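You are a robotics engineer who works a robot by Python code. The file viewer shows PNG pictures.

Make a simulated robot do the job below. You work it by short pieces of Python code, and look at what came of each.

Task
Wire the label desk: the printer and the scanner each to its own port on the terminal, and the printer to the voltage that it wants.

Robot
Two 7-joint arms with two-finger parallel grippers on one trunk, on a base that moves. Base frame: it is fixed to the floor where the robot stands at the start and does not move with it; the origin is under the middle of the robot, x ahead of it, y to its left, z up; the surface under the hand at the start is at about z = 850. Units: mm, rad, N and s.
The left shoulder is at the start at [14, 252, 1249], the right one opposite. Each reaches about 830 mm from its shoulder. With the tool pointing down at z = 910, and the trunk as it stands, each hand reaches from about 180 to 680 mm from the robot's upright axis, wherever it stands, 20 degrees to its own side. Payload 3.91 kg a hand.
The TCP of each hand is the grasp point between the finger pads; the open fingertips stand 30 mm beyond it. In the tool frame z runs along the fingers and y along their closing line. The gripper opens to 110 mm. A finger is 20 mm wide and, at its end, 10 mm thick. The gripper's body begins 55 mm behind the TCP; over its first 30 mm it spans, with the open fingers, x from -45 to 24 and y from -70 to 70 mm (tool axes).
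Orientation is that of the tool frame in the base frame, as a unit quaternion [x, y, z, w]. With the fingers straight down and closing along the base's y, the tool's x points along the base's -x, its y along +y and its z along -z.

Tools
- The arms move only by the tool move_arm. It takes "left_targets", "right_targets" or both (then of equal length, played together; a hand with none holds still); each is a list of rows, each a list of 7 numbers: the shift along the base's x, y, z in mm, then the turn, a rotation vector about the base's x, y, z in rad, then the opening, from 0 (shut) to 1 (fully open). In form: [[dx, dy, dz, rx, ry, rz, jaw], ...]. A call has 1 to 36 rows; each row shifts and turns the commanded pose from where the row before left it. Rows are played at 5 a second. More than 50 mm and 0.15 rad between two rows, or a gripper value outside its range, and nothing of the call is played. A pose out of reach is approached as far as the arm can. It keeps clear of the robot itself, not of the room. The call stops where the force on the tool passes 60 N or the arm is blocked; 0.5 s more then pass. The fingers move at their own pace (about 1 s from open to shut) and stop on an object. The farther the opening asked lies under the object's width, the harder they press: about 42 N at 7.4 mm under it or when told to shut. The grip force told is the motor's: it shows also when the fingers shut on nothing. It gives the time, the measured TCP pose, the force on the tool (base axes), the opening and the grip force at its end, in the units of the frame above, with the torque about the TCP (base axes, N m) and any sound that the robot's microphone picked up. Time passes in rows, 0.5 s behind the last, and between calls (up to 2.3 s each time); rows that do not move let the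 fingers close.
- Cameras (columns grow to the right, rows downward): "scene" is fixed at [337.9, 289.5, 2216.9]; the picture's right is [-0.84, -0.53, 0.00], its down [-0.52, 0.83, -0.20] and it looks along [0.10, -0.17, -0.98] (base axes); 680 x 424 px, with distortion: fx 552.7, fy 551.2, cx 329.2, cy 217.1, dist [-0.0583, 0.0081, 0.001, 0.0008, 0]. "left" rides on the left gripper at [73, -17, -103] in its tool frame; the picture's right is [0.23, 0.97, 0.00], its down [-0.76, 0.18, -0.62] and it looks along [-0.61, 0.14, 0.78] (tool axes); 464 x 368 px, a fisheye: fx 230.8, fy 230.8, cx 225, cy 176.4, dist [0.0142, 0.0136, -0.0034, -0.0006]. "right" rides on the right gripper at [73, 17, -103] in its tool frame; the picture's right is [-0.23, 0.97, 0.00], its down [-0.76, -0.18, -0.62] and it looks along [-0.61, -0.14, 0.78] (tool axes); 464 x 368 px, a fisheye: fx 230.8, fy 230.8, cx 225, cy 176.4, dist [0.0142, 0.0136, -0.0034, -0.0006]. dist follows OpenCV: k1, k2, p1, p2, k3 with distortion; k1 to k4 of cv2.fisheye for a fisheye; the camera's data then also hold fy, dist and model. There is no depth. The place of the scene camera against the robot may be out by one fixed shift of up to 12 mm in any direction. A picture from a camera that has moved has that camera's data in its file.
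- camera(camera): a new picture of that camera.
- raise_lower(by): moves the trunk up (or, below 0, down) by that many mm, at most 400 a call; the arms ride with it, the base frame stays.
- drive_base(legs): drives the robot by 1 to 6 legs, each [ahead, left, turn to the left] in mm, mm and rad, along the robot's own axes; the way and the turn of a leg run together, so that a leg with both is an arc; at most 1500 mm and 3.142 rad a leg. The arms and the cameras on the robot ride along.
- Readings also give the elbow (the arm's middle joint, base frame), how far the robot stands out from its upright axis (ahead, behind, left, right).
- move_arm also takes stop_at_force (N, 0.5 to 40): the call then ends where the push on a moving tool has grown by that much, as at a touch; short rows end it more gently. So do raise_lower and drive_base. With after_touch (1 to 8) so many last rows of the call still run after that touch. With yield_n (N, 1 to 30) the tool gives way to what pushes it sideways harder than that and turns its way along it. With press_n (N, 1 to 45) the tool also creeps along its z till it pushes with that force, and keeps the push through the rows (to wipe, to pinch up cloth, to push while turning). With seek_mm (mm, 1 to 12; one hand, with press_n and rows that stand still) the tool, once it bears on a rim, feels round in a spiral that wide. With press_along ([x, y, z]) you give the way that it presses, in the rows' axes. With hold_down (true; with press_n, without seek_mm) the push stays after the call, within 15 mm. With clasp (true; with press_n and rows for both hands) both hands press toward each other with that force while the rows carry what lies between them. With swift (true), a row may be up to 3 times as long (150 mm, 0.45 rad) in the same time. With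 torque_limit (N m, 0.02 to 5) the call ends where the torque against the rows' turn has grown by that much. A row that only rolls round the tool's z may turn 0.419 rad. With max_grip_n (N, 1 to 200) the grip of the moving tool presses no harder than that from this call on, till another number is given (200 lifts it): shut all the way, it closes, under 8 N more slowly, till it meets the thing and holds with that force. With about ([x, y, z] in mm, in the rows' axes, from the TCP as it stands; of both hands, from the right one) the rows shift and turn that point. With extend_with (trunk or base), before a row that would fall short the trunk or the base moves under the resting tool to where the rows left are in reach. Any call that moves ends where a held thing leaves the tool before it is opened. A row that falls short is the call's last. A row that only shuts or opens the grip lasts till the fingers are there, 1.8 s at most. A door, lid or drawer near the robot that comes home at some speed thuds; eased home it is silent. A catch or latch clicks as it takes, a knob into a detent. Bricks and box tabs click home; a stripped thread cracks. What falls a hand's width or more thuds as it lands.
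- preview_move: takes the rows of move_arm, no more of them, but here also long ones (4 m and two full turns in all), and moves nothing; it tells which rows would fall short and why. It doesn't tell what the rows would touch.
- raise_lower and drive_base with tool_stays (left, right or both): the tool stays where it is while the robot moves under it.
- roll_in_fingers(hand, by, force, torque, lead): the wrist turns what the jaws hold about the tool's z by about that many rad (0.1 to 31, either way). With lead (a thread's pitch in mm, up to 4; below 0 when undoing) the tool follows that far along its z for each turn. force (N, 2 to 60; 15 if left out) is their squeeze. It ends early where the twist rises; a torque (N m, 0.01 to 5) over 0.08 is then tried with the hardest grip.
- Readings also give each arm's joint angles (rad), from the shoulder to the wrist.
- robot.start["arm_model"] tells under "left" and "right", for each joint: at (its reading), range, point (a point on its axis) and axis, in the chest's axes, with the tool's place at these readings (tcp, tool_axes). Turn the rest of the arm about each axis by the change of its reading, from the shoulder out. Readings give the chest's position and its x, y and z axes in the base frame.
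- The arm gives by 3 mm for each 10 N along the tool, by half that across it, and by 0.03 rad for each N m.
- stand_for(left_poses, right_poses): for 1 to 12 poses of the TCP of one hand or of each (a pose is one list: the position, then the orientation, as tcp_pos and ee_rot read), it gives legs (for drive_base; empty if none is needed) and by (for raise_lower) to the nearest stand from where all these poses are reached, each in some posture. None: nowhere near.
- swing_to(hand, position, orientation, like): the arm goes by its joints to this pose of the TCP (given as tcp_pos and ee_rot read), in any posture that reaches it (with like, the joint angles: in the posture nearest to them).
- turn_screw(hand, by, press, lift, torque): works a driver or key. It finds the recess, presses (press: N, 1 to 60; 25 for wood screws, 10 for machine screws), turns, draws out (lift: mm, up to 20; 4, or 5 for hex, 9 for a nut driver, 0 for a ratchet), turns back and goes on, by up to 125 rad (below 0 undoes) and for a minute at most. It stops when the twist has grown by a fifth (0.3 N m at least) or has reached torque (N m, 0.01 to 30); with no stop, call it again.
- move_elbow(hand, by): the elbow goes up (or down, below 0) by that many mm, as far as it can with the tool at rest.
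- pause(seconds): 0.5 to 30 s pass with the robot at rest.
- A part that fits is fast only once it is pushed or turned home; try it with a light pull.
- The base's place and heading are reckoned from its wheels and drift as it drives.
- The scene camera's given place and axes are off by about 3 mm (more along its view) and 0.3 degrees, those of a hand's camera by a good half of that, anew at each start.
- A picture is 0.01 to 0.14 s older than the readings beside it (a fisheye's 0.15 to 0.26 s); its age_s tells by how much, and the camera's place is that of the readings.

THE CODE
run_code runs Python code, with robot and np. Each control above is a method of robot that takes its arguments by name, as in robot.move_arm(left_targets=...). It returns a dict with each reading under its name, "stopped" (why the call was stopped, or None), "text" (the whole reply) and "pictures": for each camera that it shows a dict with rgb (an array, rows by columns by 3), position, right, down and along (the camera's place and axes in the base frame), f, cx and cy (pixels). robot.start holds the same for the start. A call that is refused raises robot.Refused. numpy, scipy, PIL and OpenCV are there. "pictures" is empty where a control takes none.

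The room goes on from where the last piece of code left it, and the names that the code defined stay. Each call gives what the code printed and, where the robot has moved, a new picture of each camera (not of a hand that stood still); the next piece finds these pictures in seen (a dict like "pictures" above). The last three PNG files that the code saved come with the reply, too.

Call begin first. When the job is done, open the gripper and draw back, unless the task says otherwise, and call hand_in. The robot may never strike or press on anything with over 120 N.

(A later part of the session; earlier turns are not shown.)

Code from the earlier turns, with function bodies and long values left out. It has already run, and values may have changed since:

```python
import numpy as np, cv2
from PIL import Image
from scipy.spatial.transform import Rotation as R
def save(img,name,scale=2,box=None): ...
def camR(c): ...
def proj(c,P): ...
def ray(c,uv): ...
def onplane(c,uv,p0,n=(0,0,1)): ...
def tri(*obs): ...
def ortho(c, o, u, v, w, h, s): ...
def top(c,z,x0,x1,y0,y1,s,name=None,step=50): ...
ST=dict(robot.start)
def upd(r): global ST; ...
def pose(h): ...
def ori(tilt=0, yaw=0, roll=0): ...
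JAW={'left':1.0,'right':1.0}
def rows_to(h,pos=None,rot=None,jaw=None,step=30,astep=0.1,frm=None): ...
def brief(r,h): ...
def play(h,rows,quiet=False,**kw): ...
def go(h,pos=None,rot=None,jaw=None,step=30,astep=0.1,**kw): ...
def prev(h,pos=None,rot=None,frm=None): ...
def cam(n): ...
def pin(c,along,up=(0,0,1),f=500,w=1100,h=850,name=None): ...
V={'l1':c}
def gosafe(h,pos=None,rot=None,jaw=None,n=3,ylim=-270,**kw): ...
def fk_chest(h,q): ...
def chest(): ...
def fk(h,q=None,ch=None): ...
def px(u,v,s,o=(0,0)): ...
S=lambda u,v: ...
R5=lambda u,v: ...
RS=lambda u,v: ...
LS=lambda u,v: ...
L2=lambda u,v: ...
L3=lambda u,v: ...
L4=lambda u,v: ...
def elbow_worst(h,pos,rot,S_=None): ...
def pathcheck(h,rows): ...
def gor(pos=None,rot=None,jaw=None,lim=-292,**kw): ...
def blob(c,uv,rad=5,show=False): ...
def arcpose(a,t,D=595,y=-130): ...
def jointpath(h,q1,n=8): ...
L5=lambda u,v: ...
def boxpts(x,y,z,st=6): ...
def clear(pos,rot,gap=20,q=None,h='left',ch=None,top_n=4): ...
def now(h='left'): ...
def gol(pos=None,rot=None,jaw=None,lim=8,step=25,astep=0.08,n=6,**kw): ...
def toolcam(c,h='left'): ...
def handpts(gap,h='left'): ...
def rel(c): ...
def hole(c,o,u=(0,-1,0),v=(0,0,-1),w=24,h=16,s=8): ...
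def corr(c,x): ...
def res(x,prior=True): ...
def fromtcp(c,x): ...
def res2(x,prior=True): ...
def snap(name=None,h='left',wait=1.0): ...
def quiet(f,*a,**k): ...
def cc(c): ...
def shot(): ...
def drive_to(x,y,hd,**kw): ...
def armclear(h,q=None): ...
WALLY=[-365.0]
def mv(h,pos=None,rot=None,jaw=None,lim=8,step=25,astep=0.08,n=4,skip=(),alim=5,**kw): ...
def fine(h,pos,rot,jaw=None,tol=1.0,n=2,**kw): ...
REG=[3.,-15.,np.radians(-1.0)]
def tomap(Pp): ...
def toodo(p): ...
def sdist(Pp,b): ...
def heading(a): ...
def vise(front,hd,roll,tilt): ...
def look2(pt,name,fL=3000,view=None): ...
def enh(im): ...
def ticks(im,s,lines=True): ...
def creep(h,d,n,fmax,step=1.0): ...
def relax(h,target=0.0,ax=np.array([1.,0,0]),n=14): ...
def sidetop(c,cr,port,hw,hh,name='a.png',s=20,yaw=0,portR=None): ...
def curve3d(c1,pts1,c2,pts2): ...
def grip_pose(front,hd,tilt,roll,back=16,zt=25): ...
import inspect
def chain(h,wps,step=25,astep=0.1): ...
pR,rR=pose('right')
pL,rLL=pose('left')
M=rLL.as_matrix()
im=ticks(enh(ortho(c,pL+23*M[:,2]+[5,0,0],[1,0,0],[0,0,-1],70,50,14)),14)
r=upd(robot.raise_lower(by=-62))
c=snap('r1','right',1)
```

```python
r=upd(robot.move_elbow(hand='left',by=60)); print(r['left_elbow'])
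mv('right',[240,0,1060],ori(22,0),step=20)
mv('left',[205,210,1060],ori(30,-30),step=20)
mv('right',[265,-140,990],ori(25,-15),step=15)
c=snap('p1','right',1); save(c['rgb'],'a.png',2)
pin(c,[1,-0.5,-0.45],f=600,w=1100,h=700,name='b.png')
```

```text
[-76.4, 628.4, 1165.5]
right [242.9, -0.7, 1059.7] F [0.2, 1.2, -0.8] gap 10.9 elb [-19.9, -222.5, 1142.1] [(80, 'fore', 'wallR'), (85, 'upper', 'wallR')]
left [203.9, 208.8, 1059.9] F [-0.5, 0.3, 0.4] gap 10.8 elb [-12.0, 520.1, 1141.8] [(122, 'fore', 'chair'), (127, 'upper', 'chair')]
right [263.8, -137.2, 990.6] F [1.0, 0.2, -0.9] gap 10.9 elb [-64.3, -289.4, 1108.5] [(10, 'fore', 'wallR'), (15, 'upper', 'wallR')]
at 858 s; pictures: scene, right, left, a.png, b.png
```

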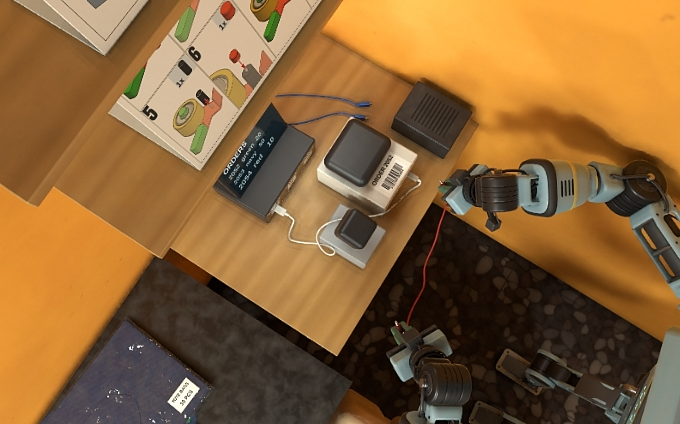

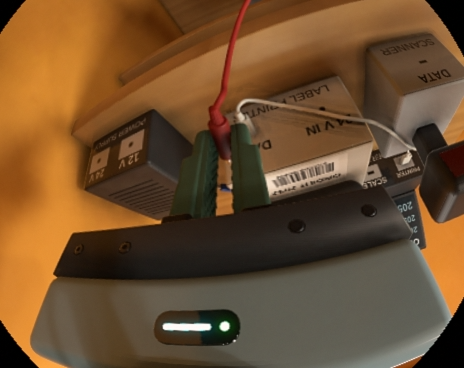

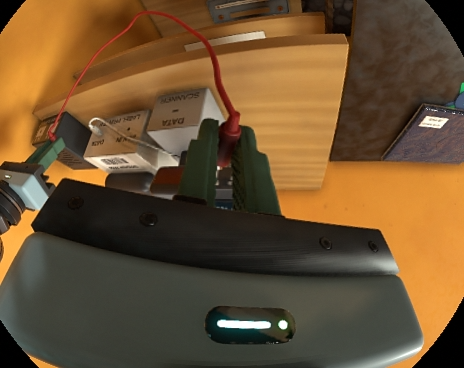

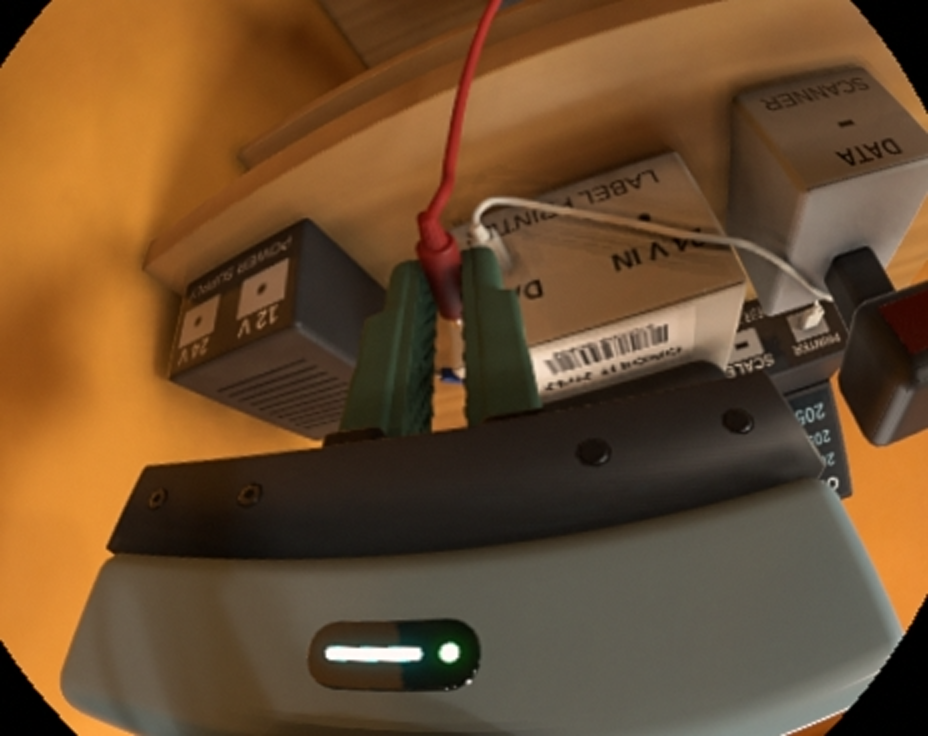

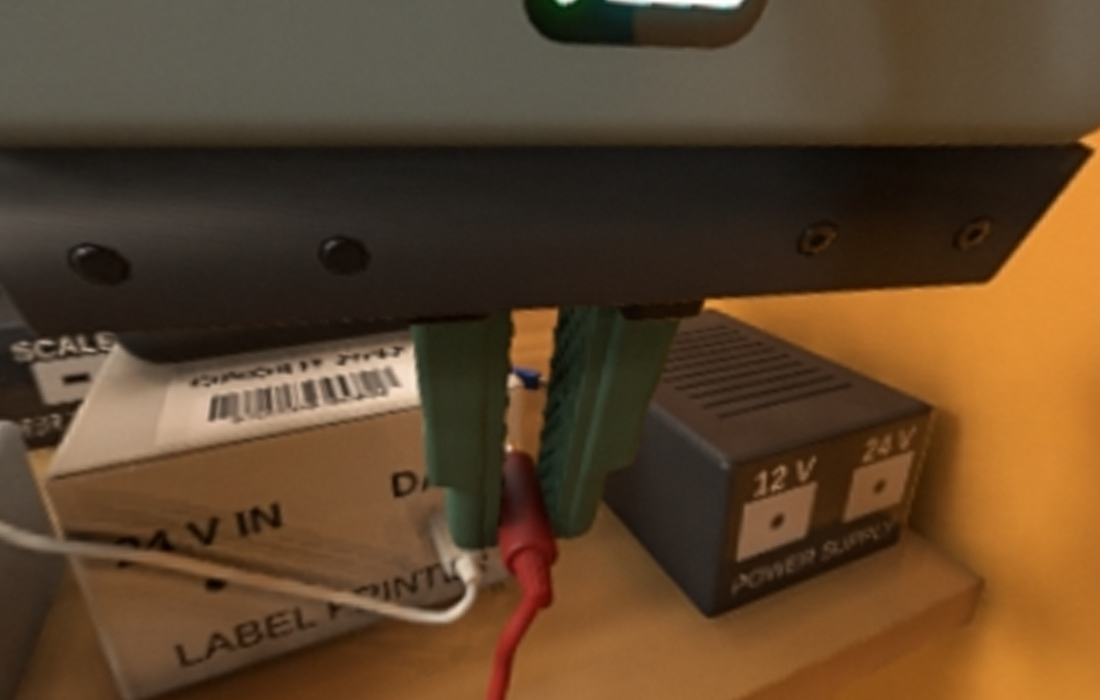

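```python
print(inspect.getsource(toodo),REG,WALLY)
cl=cc(snap('lp','left',0))
a=top(V['p1'],849,230,420,-420,100,2.2,step=50); b=top(cl,849,230,420,-120,400,2.2,step=50)
Image.fromarray(np.vstack([a,b])).save('a.png')
for nm,u1,u2 in (('24',(35/2,293/2),(198/2,321/2)),('12',(69/2,283/2),(262/2,289/2))):
    print(nm,tri((V['r1'],u1),(V['p1'],u2)))
print('24in',tri((V['r1'],(259/2,298/2)),(V['p1'],(644/2,217/2))))
print('scn',tri((V['r1'],(377/2,265/2)),(V['p1'],(846/2,124/2))))
print('corner',onplane(V['p1'],(146/2,267/2),849),onplane(V['r1'],(17/2,254/2),849),onplane(V['r1'],(650/2,176/2),849))
```

```text
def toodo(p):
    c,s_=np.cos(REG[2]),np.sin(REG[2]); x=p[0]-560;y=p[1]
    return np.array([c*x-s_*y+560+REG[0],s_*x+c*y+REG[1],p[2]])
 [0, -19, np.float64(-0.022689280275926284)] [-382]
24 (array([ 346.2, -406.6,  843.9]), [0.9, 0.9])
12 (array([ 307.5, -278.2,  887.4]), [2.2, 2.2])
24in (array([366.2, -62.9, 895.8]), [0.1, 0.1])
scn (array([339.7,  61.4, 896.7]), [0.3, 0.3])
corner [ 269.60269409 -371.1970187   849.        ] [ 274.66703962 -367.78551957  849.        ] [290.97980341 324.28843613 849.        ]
at 858 s; pictures: a.png
```

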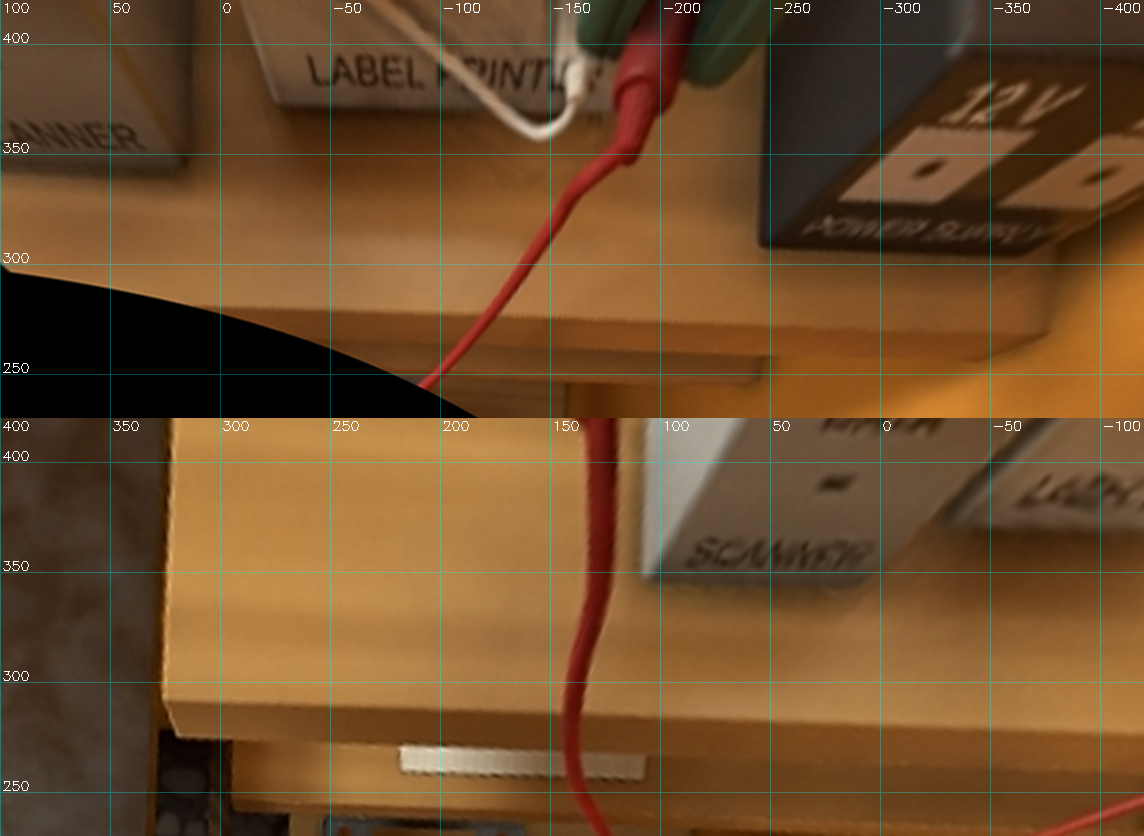

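```python
REG[:]=[-6.2,-19.1,np.radians(-1.7)]; WALLY[0]=-370
print(toodo([317,-330.5,888]),toodo([317,-266,888]))
for u,nm in (((198/2,321/2),'24'),((262/2,289/2),'12')):
    print(nm,onplane(V['p1'],u,[302,-330,0],heading(-2)))
S_=fk('right')[0][1]; print(S_)
def gpR(front,roll,hd=-2):
    rt=R.from_rotvec(heading(hd)*np.radians(roll))*ori(13,hd)
    M=rt.as_matrix(); return np.array(front)-M@R1F,rt
M=ori(13,0).as_matrix(); R1F=M.T@np.array([13.3,0,-25.0]); print(R1F)
for roll in (-20,-25,-30,-35):
    for dx in (0,-25):
        p_,r_=gpR([301+dx,-342,888],roll); print(roll,dx,p_.round(1),clear(p_,r_,11,h='right'),elbow_worst('right',p_,r_))
```

```text
[ 301.10226032 -342.24563646  888.        ] [ 303.01573306 -277.77402548  888.        ]
24 [ 301.8832267  -333.34394991  893.72369556]
12 [ 304.03418018 -271.74870126  894.51359552]
[-329.4272  -95.684  1156.76  ]
[-7.3353455   0.         27.35110064]
-20 0 [ 288.  -333.   911.5] [(-3, 'fing', 'psu'), (8, 'body', 'wallR'), (20, 'fing', 'wallR'), (21, 'body', 'psu')] {'D': 606, 'ymin': -288, 'W': array([ 248., -268., 1085.])}
-20 -25 [ 263.  -333.   911.5] [(7, 'body', 'wallR'), (19, 'fing', 'wallR'), (22, 'fing', 'psu'), (26, 'body', 'psu')] {'D': 583, 'ymin': -316, 'W': array([ 223., -268., 1085.])}
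-25 0 [ 288.1 -331.   910.7] [(-3, 'fing', 'psu'), (14, 'body', 'psu'), (15, 'body', 'wallR'), (20, 'fing', 'wallR')] {'D': 603, 'ymin': -284, 'W': array([ 248., -251., 1078.])}
-25 -25 [ 263.1 -331.   910.7] [(15, 'body', 'wallR'), (19, 'body', 'psu'), (19, 'fing', 'wallR'), (22, 'fing', 'psu')] {'D': 579, 'ymin': -311, 'W': array([ 223., -251., 1078.])}
-30 0 [ 288.1 -329.   909.7] [(-3, 'fing', 'psu'), (6, 'body', 'psu'), (20, 'fing', 'wallR'), (23, 'body', 'wallR')] {'D': 601, 'ymin': -279, 'W': array([ 249., -235., 1070.])}
-30 -25 [ 263.1 -329.   909.7] [(12, 'body', 'psu'), (19, 'fing', 'wallR'), (22, 'fing', 'psu'), (23, 'body', 'wallR')] {'D': 577, 'ymin': -306, 'W': array([ 224., -235., 1070.])}
-35 0 [ 288.2 -327.2  908.5] [(-3, 'fing', 'psu'), (-2, 'body', 'psu'), (20, 'fing', 'wallR'), (25, 'fing', 'desk')] {'D': 600, 'ymin': -274, 'W': array([ 249., -220., 1060.])}
-35 -25 [ 263.2 -327.2  908.5] [(7, 'body', 'psu'), (20, 'fing', 'wallR'), (22, 'fing', 'psu'), (27, 'fing', 'desk')] {'D': 575, 'ymin': -300, 'W': array([ 224., -220., 1060.])}
at 858 s; pictures: none, as the robot has not moved
```

```python
drive_to(-409,172,-0.012)
print(fk('right')[0][1],pose('right')[0],ST['right_elbow'])
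p1,r1=gpR([290,-250,950],-25); p2,r2=gpR([282,-330,905],-25); p3,r3=gpR([302,-334,894],-25)
for p_,r_ in ((p1,r1),(p2,r2),(p3,r3)): print(p_.round(1),clear(p_,r_,11,h='right'),elbow_worst('right',p_,r_))
print(chain('right',[(p1,r1),(p2,r2),(p3,r3),(p3+[12,0,0],r3)]))
print(chain('left',[([215,90,1030],ori(30,-35))]))
```

```text
drive None [-406.4, 172.0, -0.009] dt 1.4 [677.0, 283.0, 438.0, 525.0] []
[-349.4368  -82.232  1155.0764] [ 243.5 -126.7  990.2] [-83.2, -279.0, 1110.7]
[ 277.1 -239.   972.7] [(20, 'fing', 'psu'), (76, 'body', 'prn'), (86, 'fing', 'prn'), (89, 'fing', 'desk')] {'D': 592, 'ymin': -247, 'W': array([ 237., -159., 1140.])}
[ 269.1 -319.   927.7] [(16, 'fing', 'psu'), (27, 'body', 'wallR'), (31, 'fing', 'wallR'), (34, 'body', 'psu')] {'D': 602, 'ymin': -272, 'W': array([ 229., -239., 1095.])}
[ 289.1 -323.   916.7] [(-4, 'fing', 'psu'), (20, 'body', 'psu'), (23, 'body', 'wallR'), (28, 'fing', 'wallR')] {'D': 624, 'ymin': -241, 'W': array([ 249., -243., 1084.])}
([6, 10, 11, 12], 'every row is in reach', -282)
([6], 'every row is in reach', None)
at 860 s; pictures: scene, right, left
```

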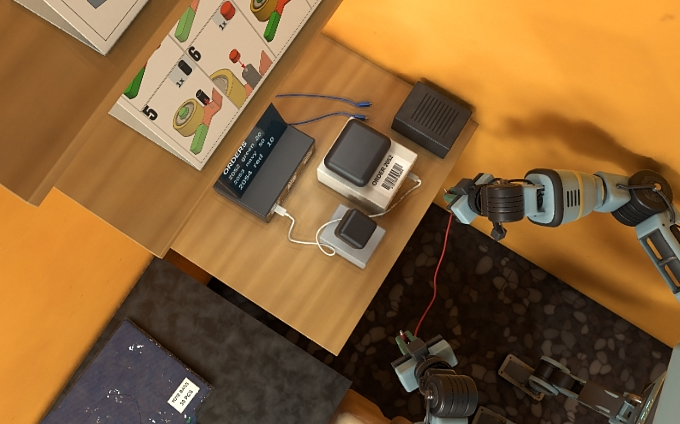

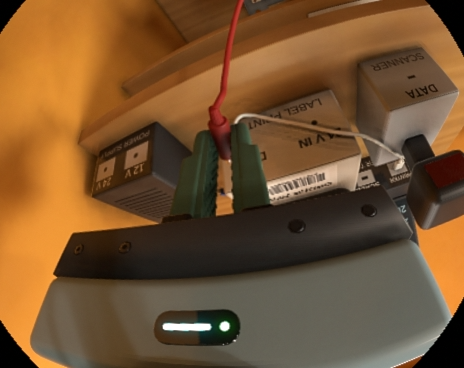

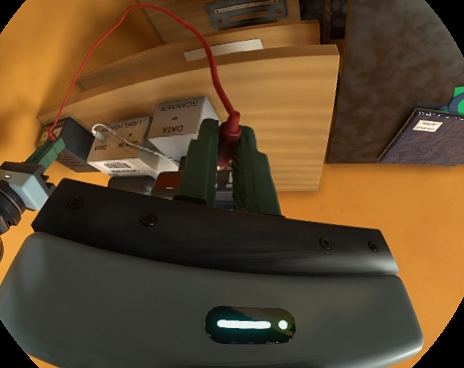

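```python
mv('left',[205,70,1010],ori(42,-50),step=20)
snap('p1b','right',1)
mv('right',[262,-175,985],R.from_rotvec(heading(-2)*np.radians(-12))*ori(18,-8),step=12)
mv('right',p1,r1,step=12)
c=snap('p2','right',1); save(c['rgb'],'a.png',2)
pa,ra=gpR([280,-295,925],-25)
mv('right',pa,ra,step=12)
c=snap('p3','right',1); save(c['rgb'],'b.png',2)
ims=[ticks(enh(ortho(V[k],[302,-305,894],heading(-92),[0,0,-1],130,70,6)),6) for k in('p1b','p2','p3')]
Image.fromarray(np.vstack(ims)).save('c.png')
```

```text
left [203.7, 71.6, 1011.7] F [-0.3, 0.3, 0.3] gap 10.8 elb [-19.0, 434.9, 1095.4] [(78, 'fore', 'chair'), (83, 'upper', 'chair')]
right [262.5, -174.7, 985.5] F [0.6, 0.4, 0.0] gap 10.9 elb [-70.9, -262.8, 1122.6] [(35, 'fore', 'wallR'), (40, 'upper', 'wallR')]
right [276.1, -237.0, 974.3] F [-0.8, 0.6, -0.1] gap 10.9 elb [-60.9, -244.3, 1127.0] [(23, 'fing', 'psu'), (52, 'fore', 'wallR')]
right [269.0, -284.5, 946.9] F [0.1, 0.5, 0.3] gap 10.9 elb [-74.5, -266.7, 1121.5] [(17, 'fing', 'psu'), (30, 'fore', 'wallR')]
at 873 s; pictures: scene, right, left, a.png, b.png, c.png
```

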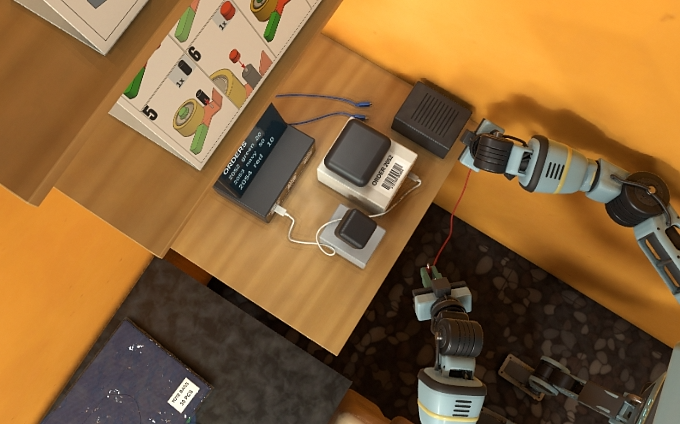

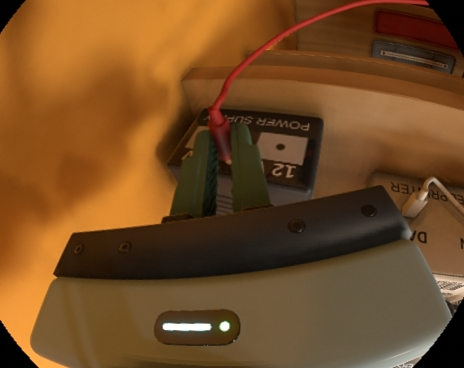

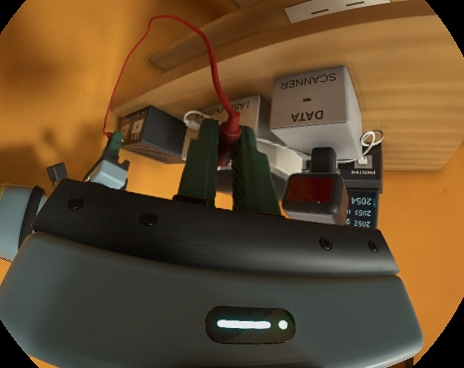

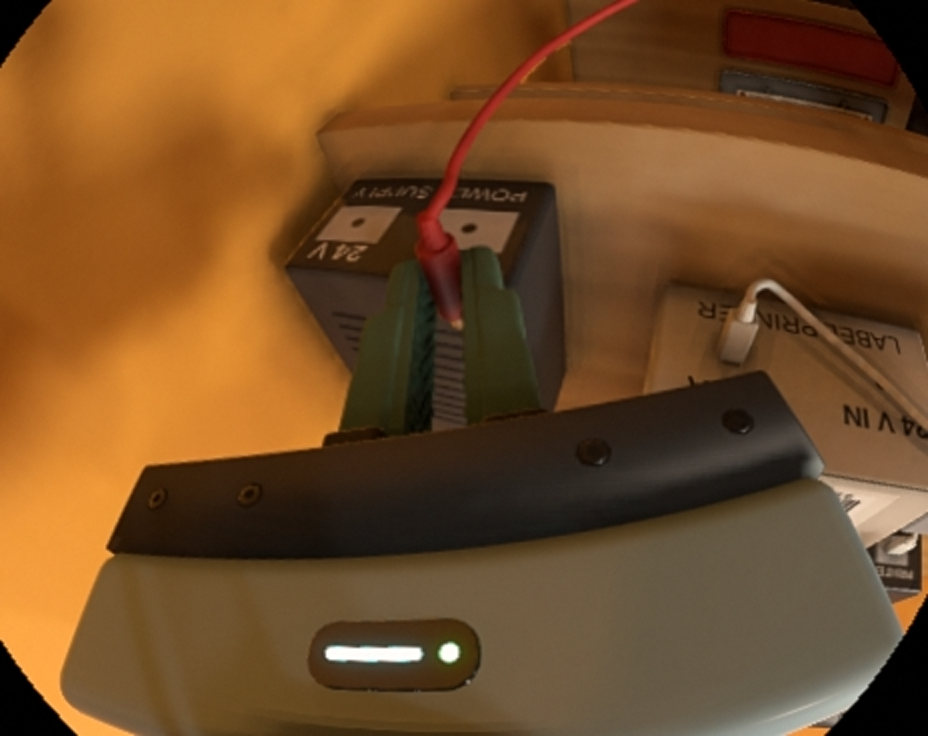

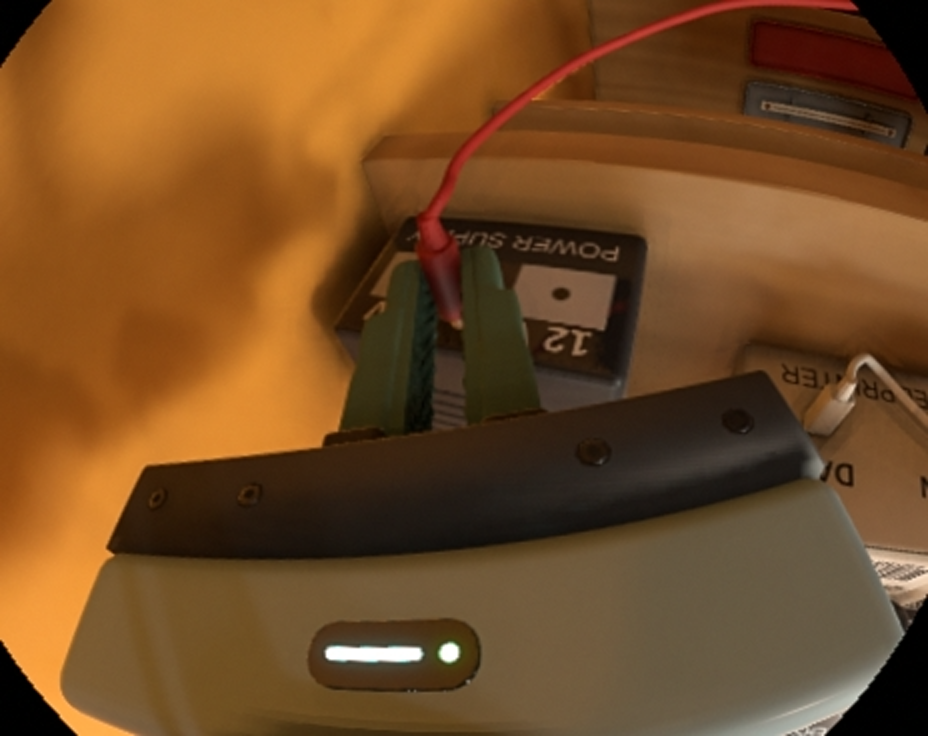

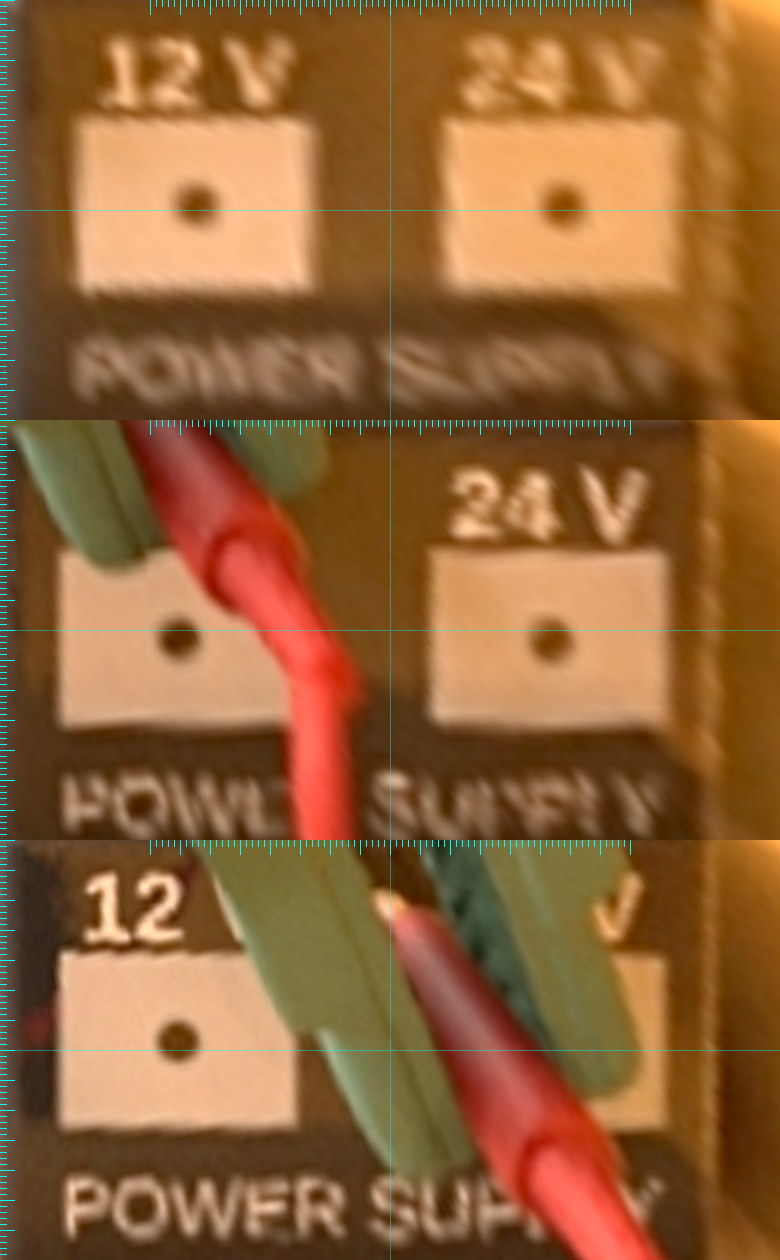

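```python
uu=heading(-92)
obs12=[(V[k],hole(V[k],np.array([302,-305,894])+uu*u+[0,0,dz],u=uu,w=16,h=16)[0]) for k,u,dz in(('p1b',-32,1),('p2',-35,-1.5),('p3',-35,1.3))]
obs24=[(V[k],hole(V[k],np.array([302,-305,894])+uu*u+[0,0,dz],u=uu,w=16,h=16)[0]) for k,u,dz in(('p1b',29,1),('p2',27,-1.5))]
print(tri(*obs12),tri(*obs24))
p2,r2=gpR([281,-330,894],-25)
mv('right',p2,r2,step=8,lim=5); fine('right',p2,r2)
c=snap('p4','right',1); save(c['rgb'],'a.png',6,(160,100,300,230))
Image.fromarray(ticks(enh(ortho(c,[301,-331,894],uu,[0,0,-1],60,50,14)),14)).save('b.png')
```

```text
(array([ 300.4, -269.7,  898.4]), [0.8, 1.6, 0.9]) (array([ 293.3, -322. ,  902.2]), [0.1, 0.1])
right [266.4, -318.6, 917.0] F [0.1, 0.2, -0.2] gap 10.9 elb [-78.5, -273.0, 1105.0] [(19, 'fing', 'psu'), (25, 'body', 'psu')]
right fine [268.3, -319.3, 916.8] [-0.3, 0.2, 0.0]
at 878 s; pictures: scene, right, a.png, b.png
```

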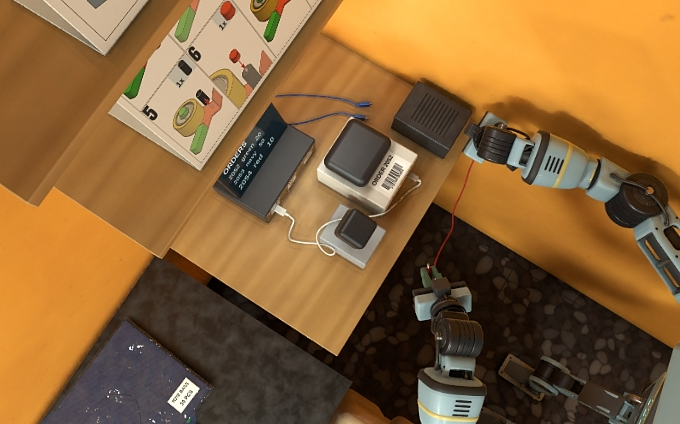

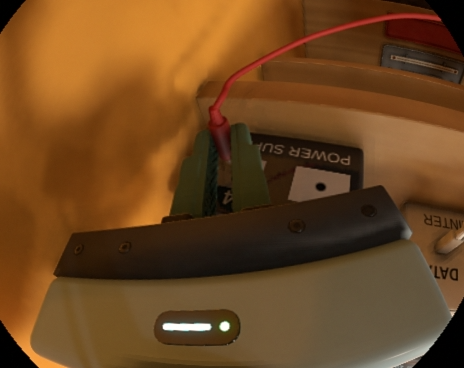

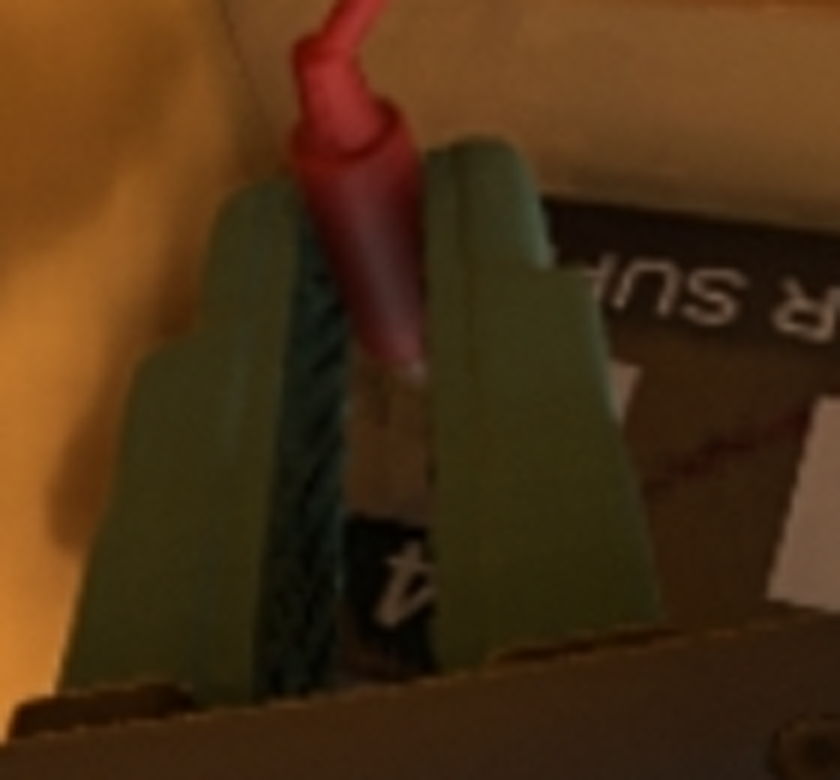

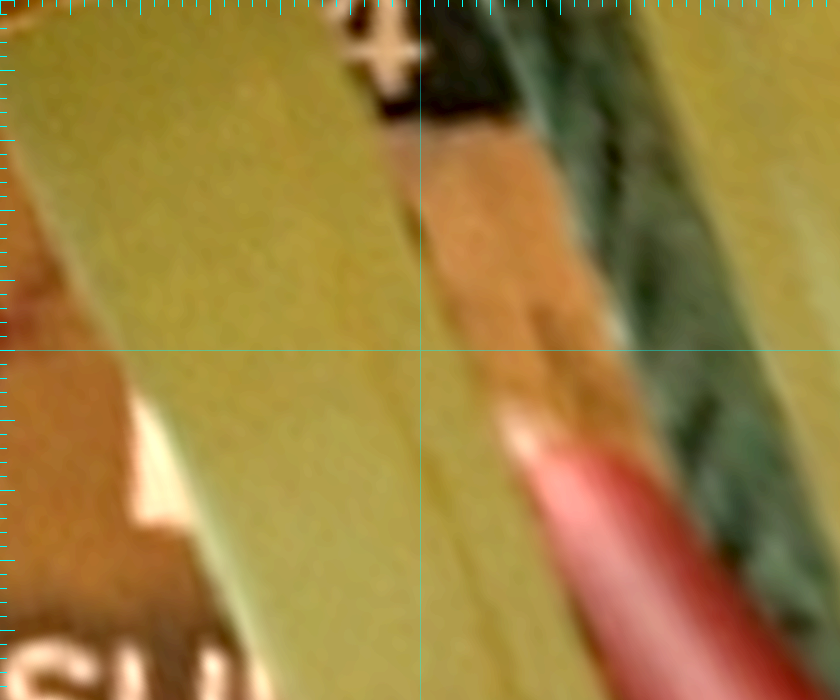

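```python
c=V['p4']; pR,rR=c['tcp']; M=rR.as_matrix(); ax=M@(ori(13,0).as_matrix().T@[1,0,0])
fr=pR+M@R1F; print(fr,ax)
print(proj(c,[fr-29.5*ax,fr-41*ax,fr,fr+8*ax]).round(1))
print('obs back',160+350/6,100+135/6,'relief end',160+322/6,100+55/6)
for x in (298,300,302,304):
    print(x,hole(c,[x+2.2,-269,896],u=uu,w=16,h=16)[1].round(1),hole(V['p3'],[x+2.2,-269,896],u=uu,w=16,h=16)[1].round(1),hole(V['p2'],[x,-331,894],u=uu,w=16,h=16)[1].round(1))
im=c['rgb'].copy(); im=cv2.resize(enh(im[100:180,190:260]),None,fx=10,fy=10,interpolation=cv2.INTER_CUBIC)
for d,rad in ((-29.5,6),(0,6),(8,2.75),(-41,2.8)):
    th=np.linspace(0,2*np.pi,40); e2=np.cross(ax,M[:,1])
    P_=fr+d*ax+rad*(np.outer(np.cos(th),M[:,1])+np.outer(np.sin(th),e2))
    q=((proj(c,P_)-[190,100]+0.5)*10).astype(np.int32); cv2.polylines(im,[q],True,(0,255,255),1)
Image.fromarray(im).save('a.png')
```

```text
[ 281.14173831 -330.41844511  894.15060096] [ 9.99423066e-01 -3.39616711e-02  3.74252480e-04]
[[218.8 116.4]
 [213.8 100.4]
 [229.3 150.7]
 [231.7 158.6]]
obs back 218.33333333333334 122.5 relief end 213.66666666666666 109.16666666666667
298 [ 300.3 -265.4  903.8] [ 300.2 -268.8  898.3] [ 298.1 -328.1  895.9]
300 [ 302.3 -265.3  903. ] [ 302.2 -269.4  896.4] [ 300.  -330.5  893.5]
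302 [ 304.3 -265.1  903. ] [ 304.2 -269.9  894.6] [ 301.9 -332.8  891.1]
304 [ 306.3 -264.9  903.3] [ 306.1 -270.5  892.7] [ 303.9 -335.2  888.6]
at 878 s; pictures: a.png
```

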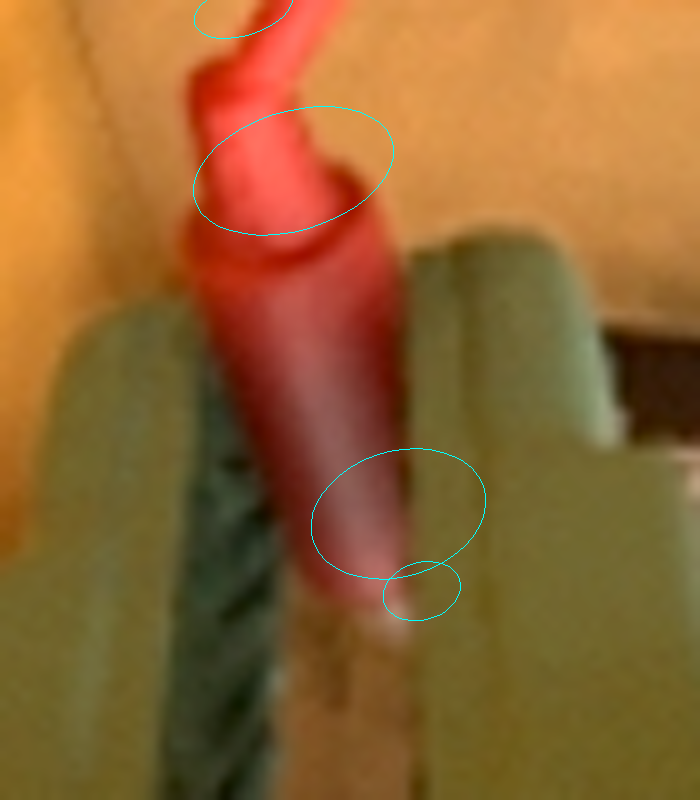

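```python
aP=heading(-2)
r=creep('right',aP,3,2.0,2.0)
r=creep('right',aP,10,2.0,1.0)
c=snap('p5','right',0.6); save(c['rgb'],'a.png',5,(180,100,360,230))
pR,rR=pose('right'); fr=pR+rR.as_matrix()@R1F; print('front',fr,'tip',fr+9.3*aP)
```

```text
0 [268.3, -319.9, 916.9] [-0.7, -0.2, -0.6] [0.0, -0.03, -0.01] []
1 [271.7, -320.2, 915.4] [-0.3, -0.1, -0.5] [0.03, -0.02, 0.0] []
2 [273.6, -319.4, 916.7] [-0.6, 0.5, -1.0] [0.01, -0.01, 0.0] []
0 [273.4, -319.5, 916.6] [0.2, -0.3, -0.1] [-0.01, -0.01, -0.03] []
1 [273.1, -320.6, 917.9] [-0.8, 0.8, -0.4] [-0.02, 0.03, 0.04] []
2 [273.5, -321.0, 917.8] [-5.8, -0.3, -0.6] [0.01, 0.14, -0.05] []
front [ 286.33254499 -332.05052889  895.10415015] tip [ 295.62687968 -332.37509421  895.10415015]
at 883 s; pictures: scene, right, a.png
```

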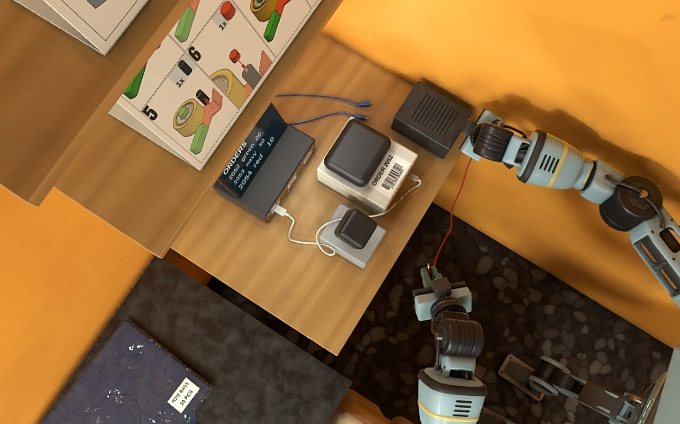

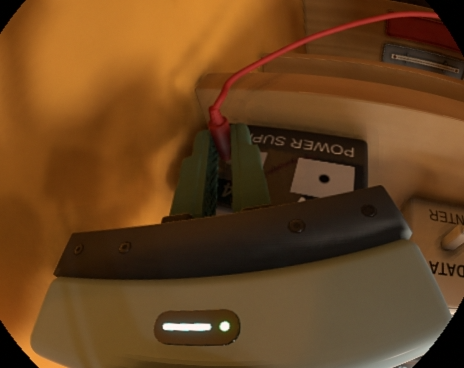

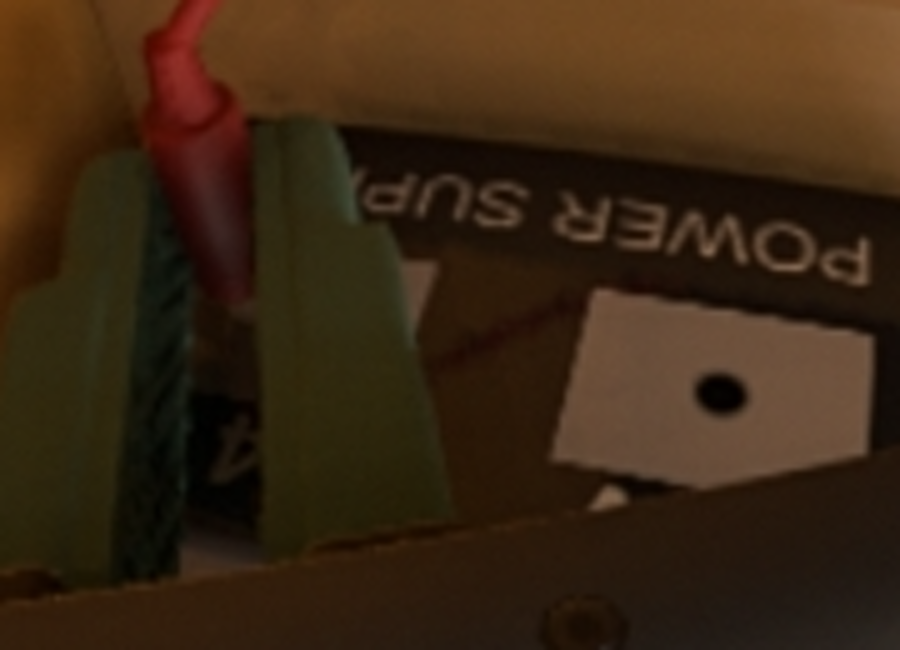

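```python
def ccR(c):
    d=dict(c); d['cx']=c['cx']-1.7; d['cy']=c['cy']+3.0; return d
c=ccR(V['p5']); pR,rR=c['tcp']; tip=pR+rR.as_matrix()@R1F+9.3*aP
im=ticks(enh(ortho(c,tip-30*uu,uu,[0,0,-1],120,50,10)),10); cv2.circle(im,(900,250),27,(0,255,255),1); Image.fromarray(im).save('a.png')
h12=hole(c,tip-62*uu+[0,0,2],u=uu,w=12,h=12)[1]; print(h12-tip,(h12-tip)@uu)
for k,u,dz in (('p2',0,3),('p2',-62,3),('p3',-62,3),('p4',-62,3)):
    c=ccR(V[k]); Image.fromarray(ticks(enh(ortho(c,tip-30*uu,uu,[0,0,-1],120,50,10)),10)).save('b.png') if k=='p2' else None
    print(k,u,(hole(c,tip+u*uu+[0,0,dz],u=uu,w=12,h=12)[1]-tip).round(1))
```

```text
[ 2.240594   64.16221715  1.71561788] -64.20132686184391
p2 0 [ 0.2  6.3 -1.2]
p2 -62 [ 2.3 65.   1. ]
p3 -62 [ 2.3 64.9  2.1]
p4 -62 [ 2.2 64.4  2. ]
at 883 s; pictures: a.png, b.png
```

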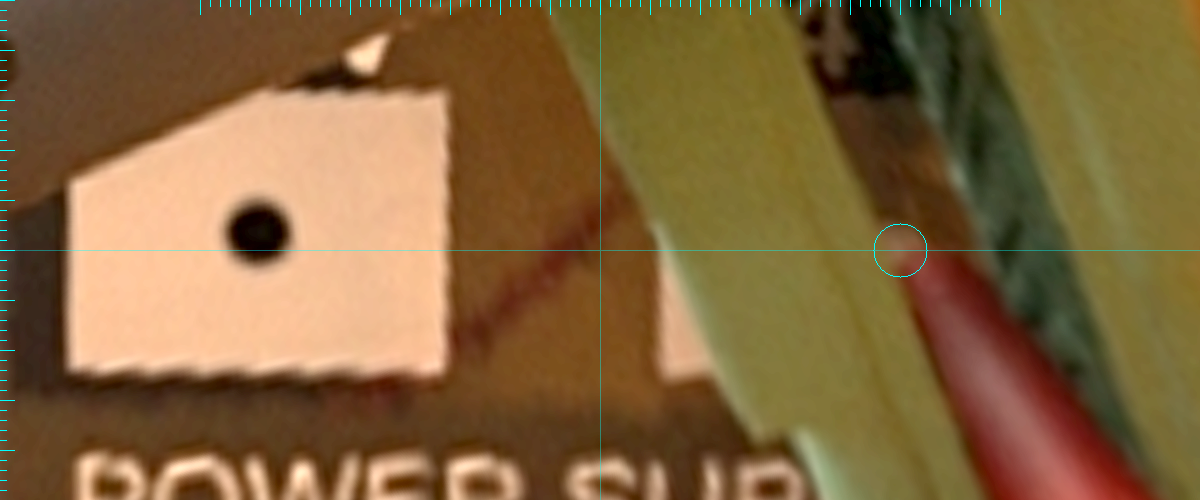

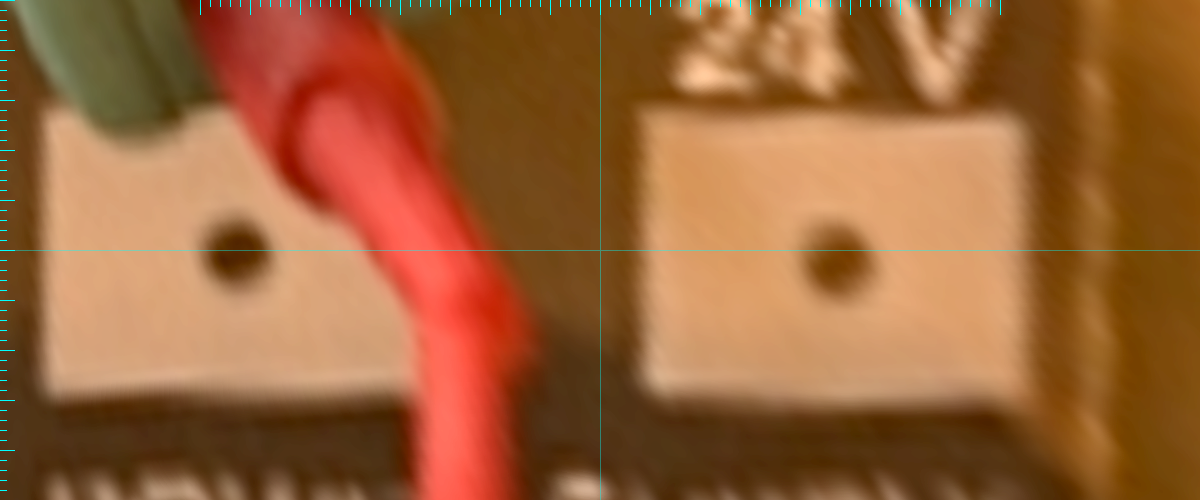

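```python
play('right',[list(-4*aP)+[0,0,0,0]]+[[0]*7]*2,quiet=True)
play('right',[list(-4.7*uu+[0,0,1.5])+[0,0,0,0]]+[[0]*7]*2,quiet=True)
def look(name='a.png'):
    c=ccR(snap('pp','right',0.7)); pR,rR=c['tcp']; tip=pR+rR.as_matrix()@R1F+9.3*aP
    t2=tip.copy(); t2+=aP*((TIP0-tip)@aP)
    im=ticks(enh(ortho(c,t2-30*uu,uu,[0,0,-1],120,50,10)),10); cv2.circle(im,(900,250),27,(0,255,255),1); Image.fromarray(im).save(name)
    h12=hole(c,t2-60*uu,u=uu,w=12,h=12)[1]; print('tip',tip.round(1),'depth',round((tip-TIP0)@aP,1),'hole offset left,up',round(-(h12-t2)@uu-59.5,1),round((h12-t2)[2],1))
TIP0=tip.copy()
look()
r=creep('right',aP,8,2.5,1.0)
look('b.png')
```

```text
tip [ 296.4 -327.1  895.7] depth 0.6 hole offset left,up -1.4 0.9
0 [275.5, -314.5, 917.9] [-0.4, 0.2, -1.0] [0.02, -0.02, 0.01] []
1 [275.5, -315.6, 918.4] [0.5, -2.3, 0.6] [-0.07, -0.03, -0.09] []
2 [275.5, -315.6, 918.3] [0.5, -2.7, 0.2] [-0.09, -0.04, -0.06] []
tip [ 297.6 -327.1  895.6] depth 1.8 hole offset left,up 0.6 1.0
at 888 s; pictures: scene, right, a.png, b.png
```

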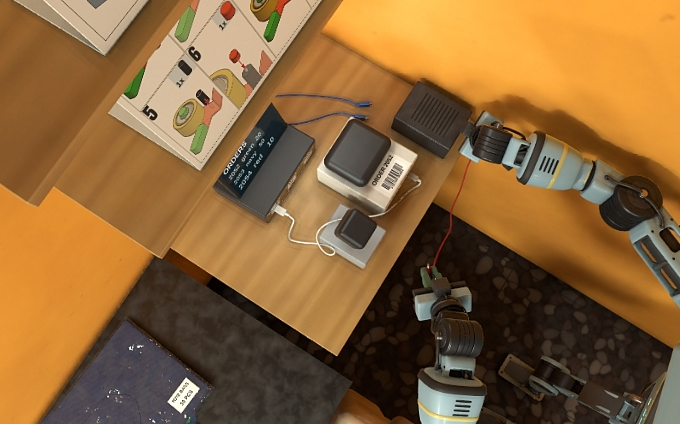

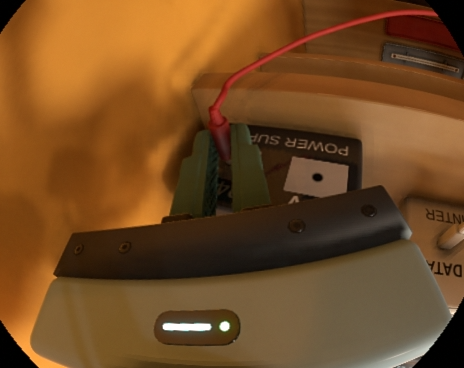

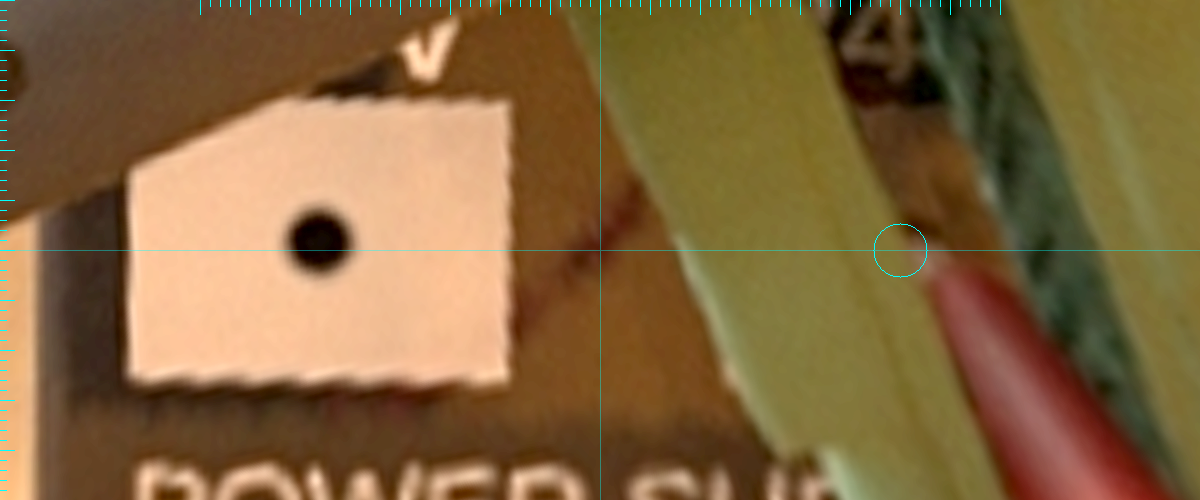

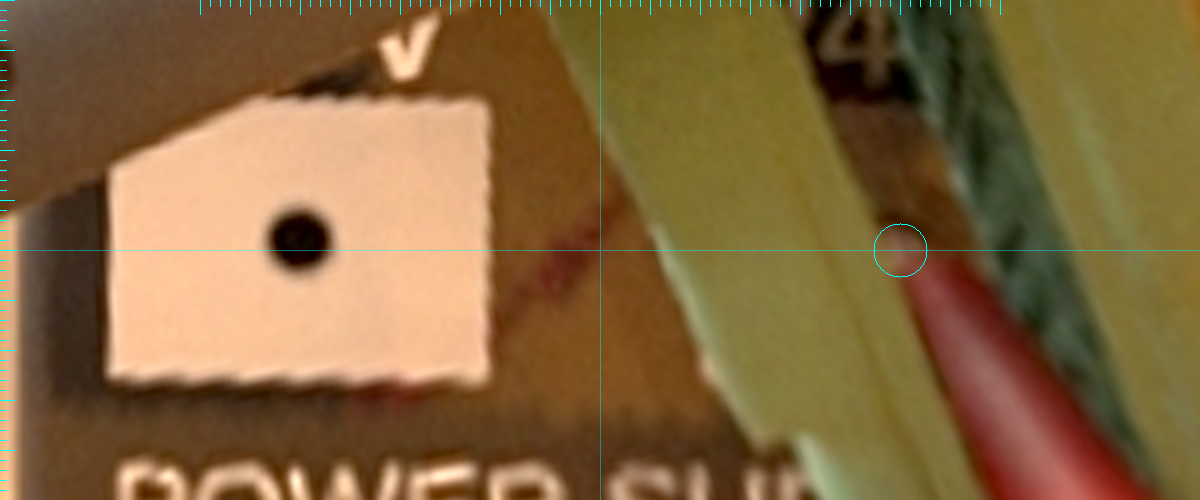

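```python
def creep2(h,a,n,fmax,step=1.0,k=0.15):
    a=np.array(a,float); F=np.array(ST[h+'_wrist_force'],float); tot=0
    for i in range(n):
        lat=F-a*(F@a); lat=np.where(np.abs(lat)>0.9,lat,0); d=a*step+np.clip(k*lat,-0.6,0.6); tot+=step
        r=play(h,[list(d)+[0,0,0,JAW[h]]]+[[0,0,0,0,0,0,JAW[h]]]*3,quiet=True)
        F=np.array(r.get(h+'_mean force',r[h+'_wrist_force']) if (h+'_mean force') in r else r[h+'_wrist_force'],float)
        ex=[l for l in r['text'].split('\n') if any(k_ in l for k_ in('sound','click','heard','snap','leant','slip'))]
        print(tot,r[h+'_tcp_pos'],F.round(1),r[h+'_wrist_torque'],ex)
        if -F@a>fmax or np.linalg.norm(lat)>8 or r['stopped'] or ex: break
    return r
r=creep2('right',aP,10,9.0)
look()
```

```text
1.0 [275.8, -315.9, 918.4] [-2.2 -1.5  0.5] [-0.03, 0.02, -0.07] []
2.0 [276.9, -316.8, 918.3] [-3.1 -0.6  0.3] [0.0, 0.09, -0.09] []
3.0 [279.4, -316.4, 918.2] [-4.   0.4  0.1] [-0.02, 0.09, -0.02] []
4.0 [279.9, -316.4, 918.2] [-4.3 -0.2  0.5] [-0.01, 0.07, -0.05] []
5.0 [279.4, -317.8, 917.9] [-5.5 -0.2  0.2] [-0.03, 0.14, -0.05] []
6.0 [279.4, -316.2, 917.1] [-7.3  0.7  0. ] [0.06, 0.15, -0.07] []
7.0 [279.5, -316.2, 917.1] [-7.7  0.3  0.4] [0.0, 0.19, -0.12] []
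8.0 [281.4, -316.5, 917.7] [-9.6  0.7  0.3] [0.0, 0.21, -0.1] []
tip [ 303.2 -328.   894.9] depth 7.4 hole offset left,up 0.9 2.1
at 896 s; pictures: scene, right, a.png
```

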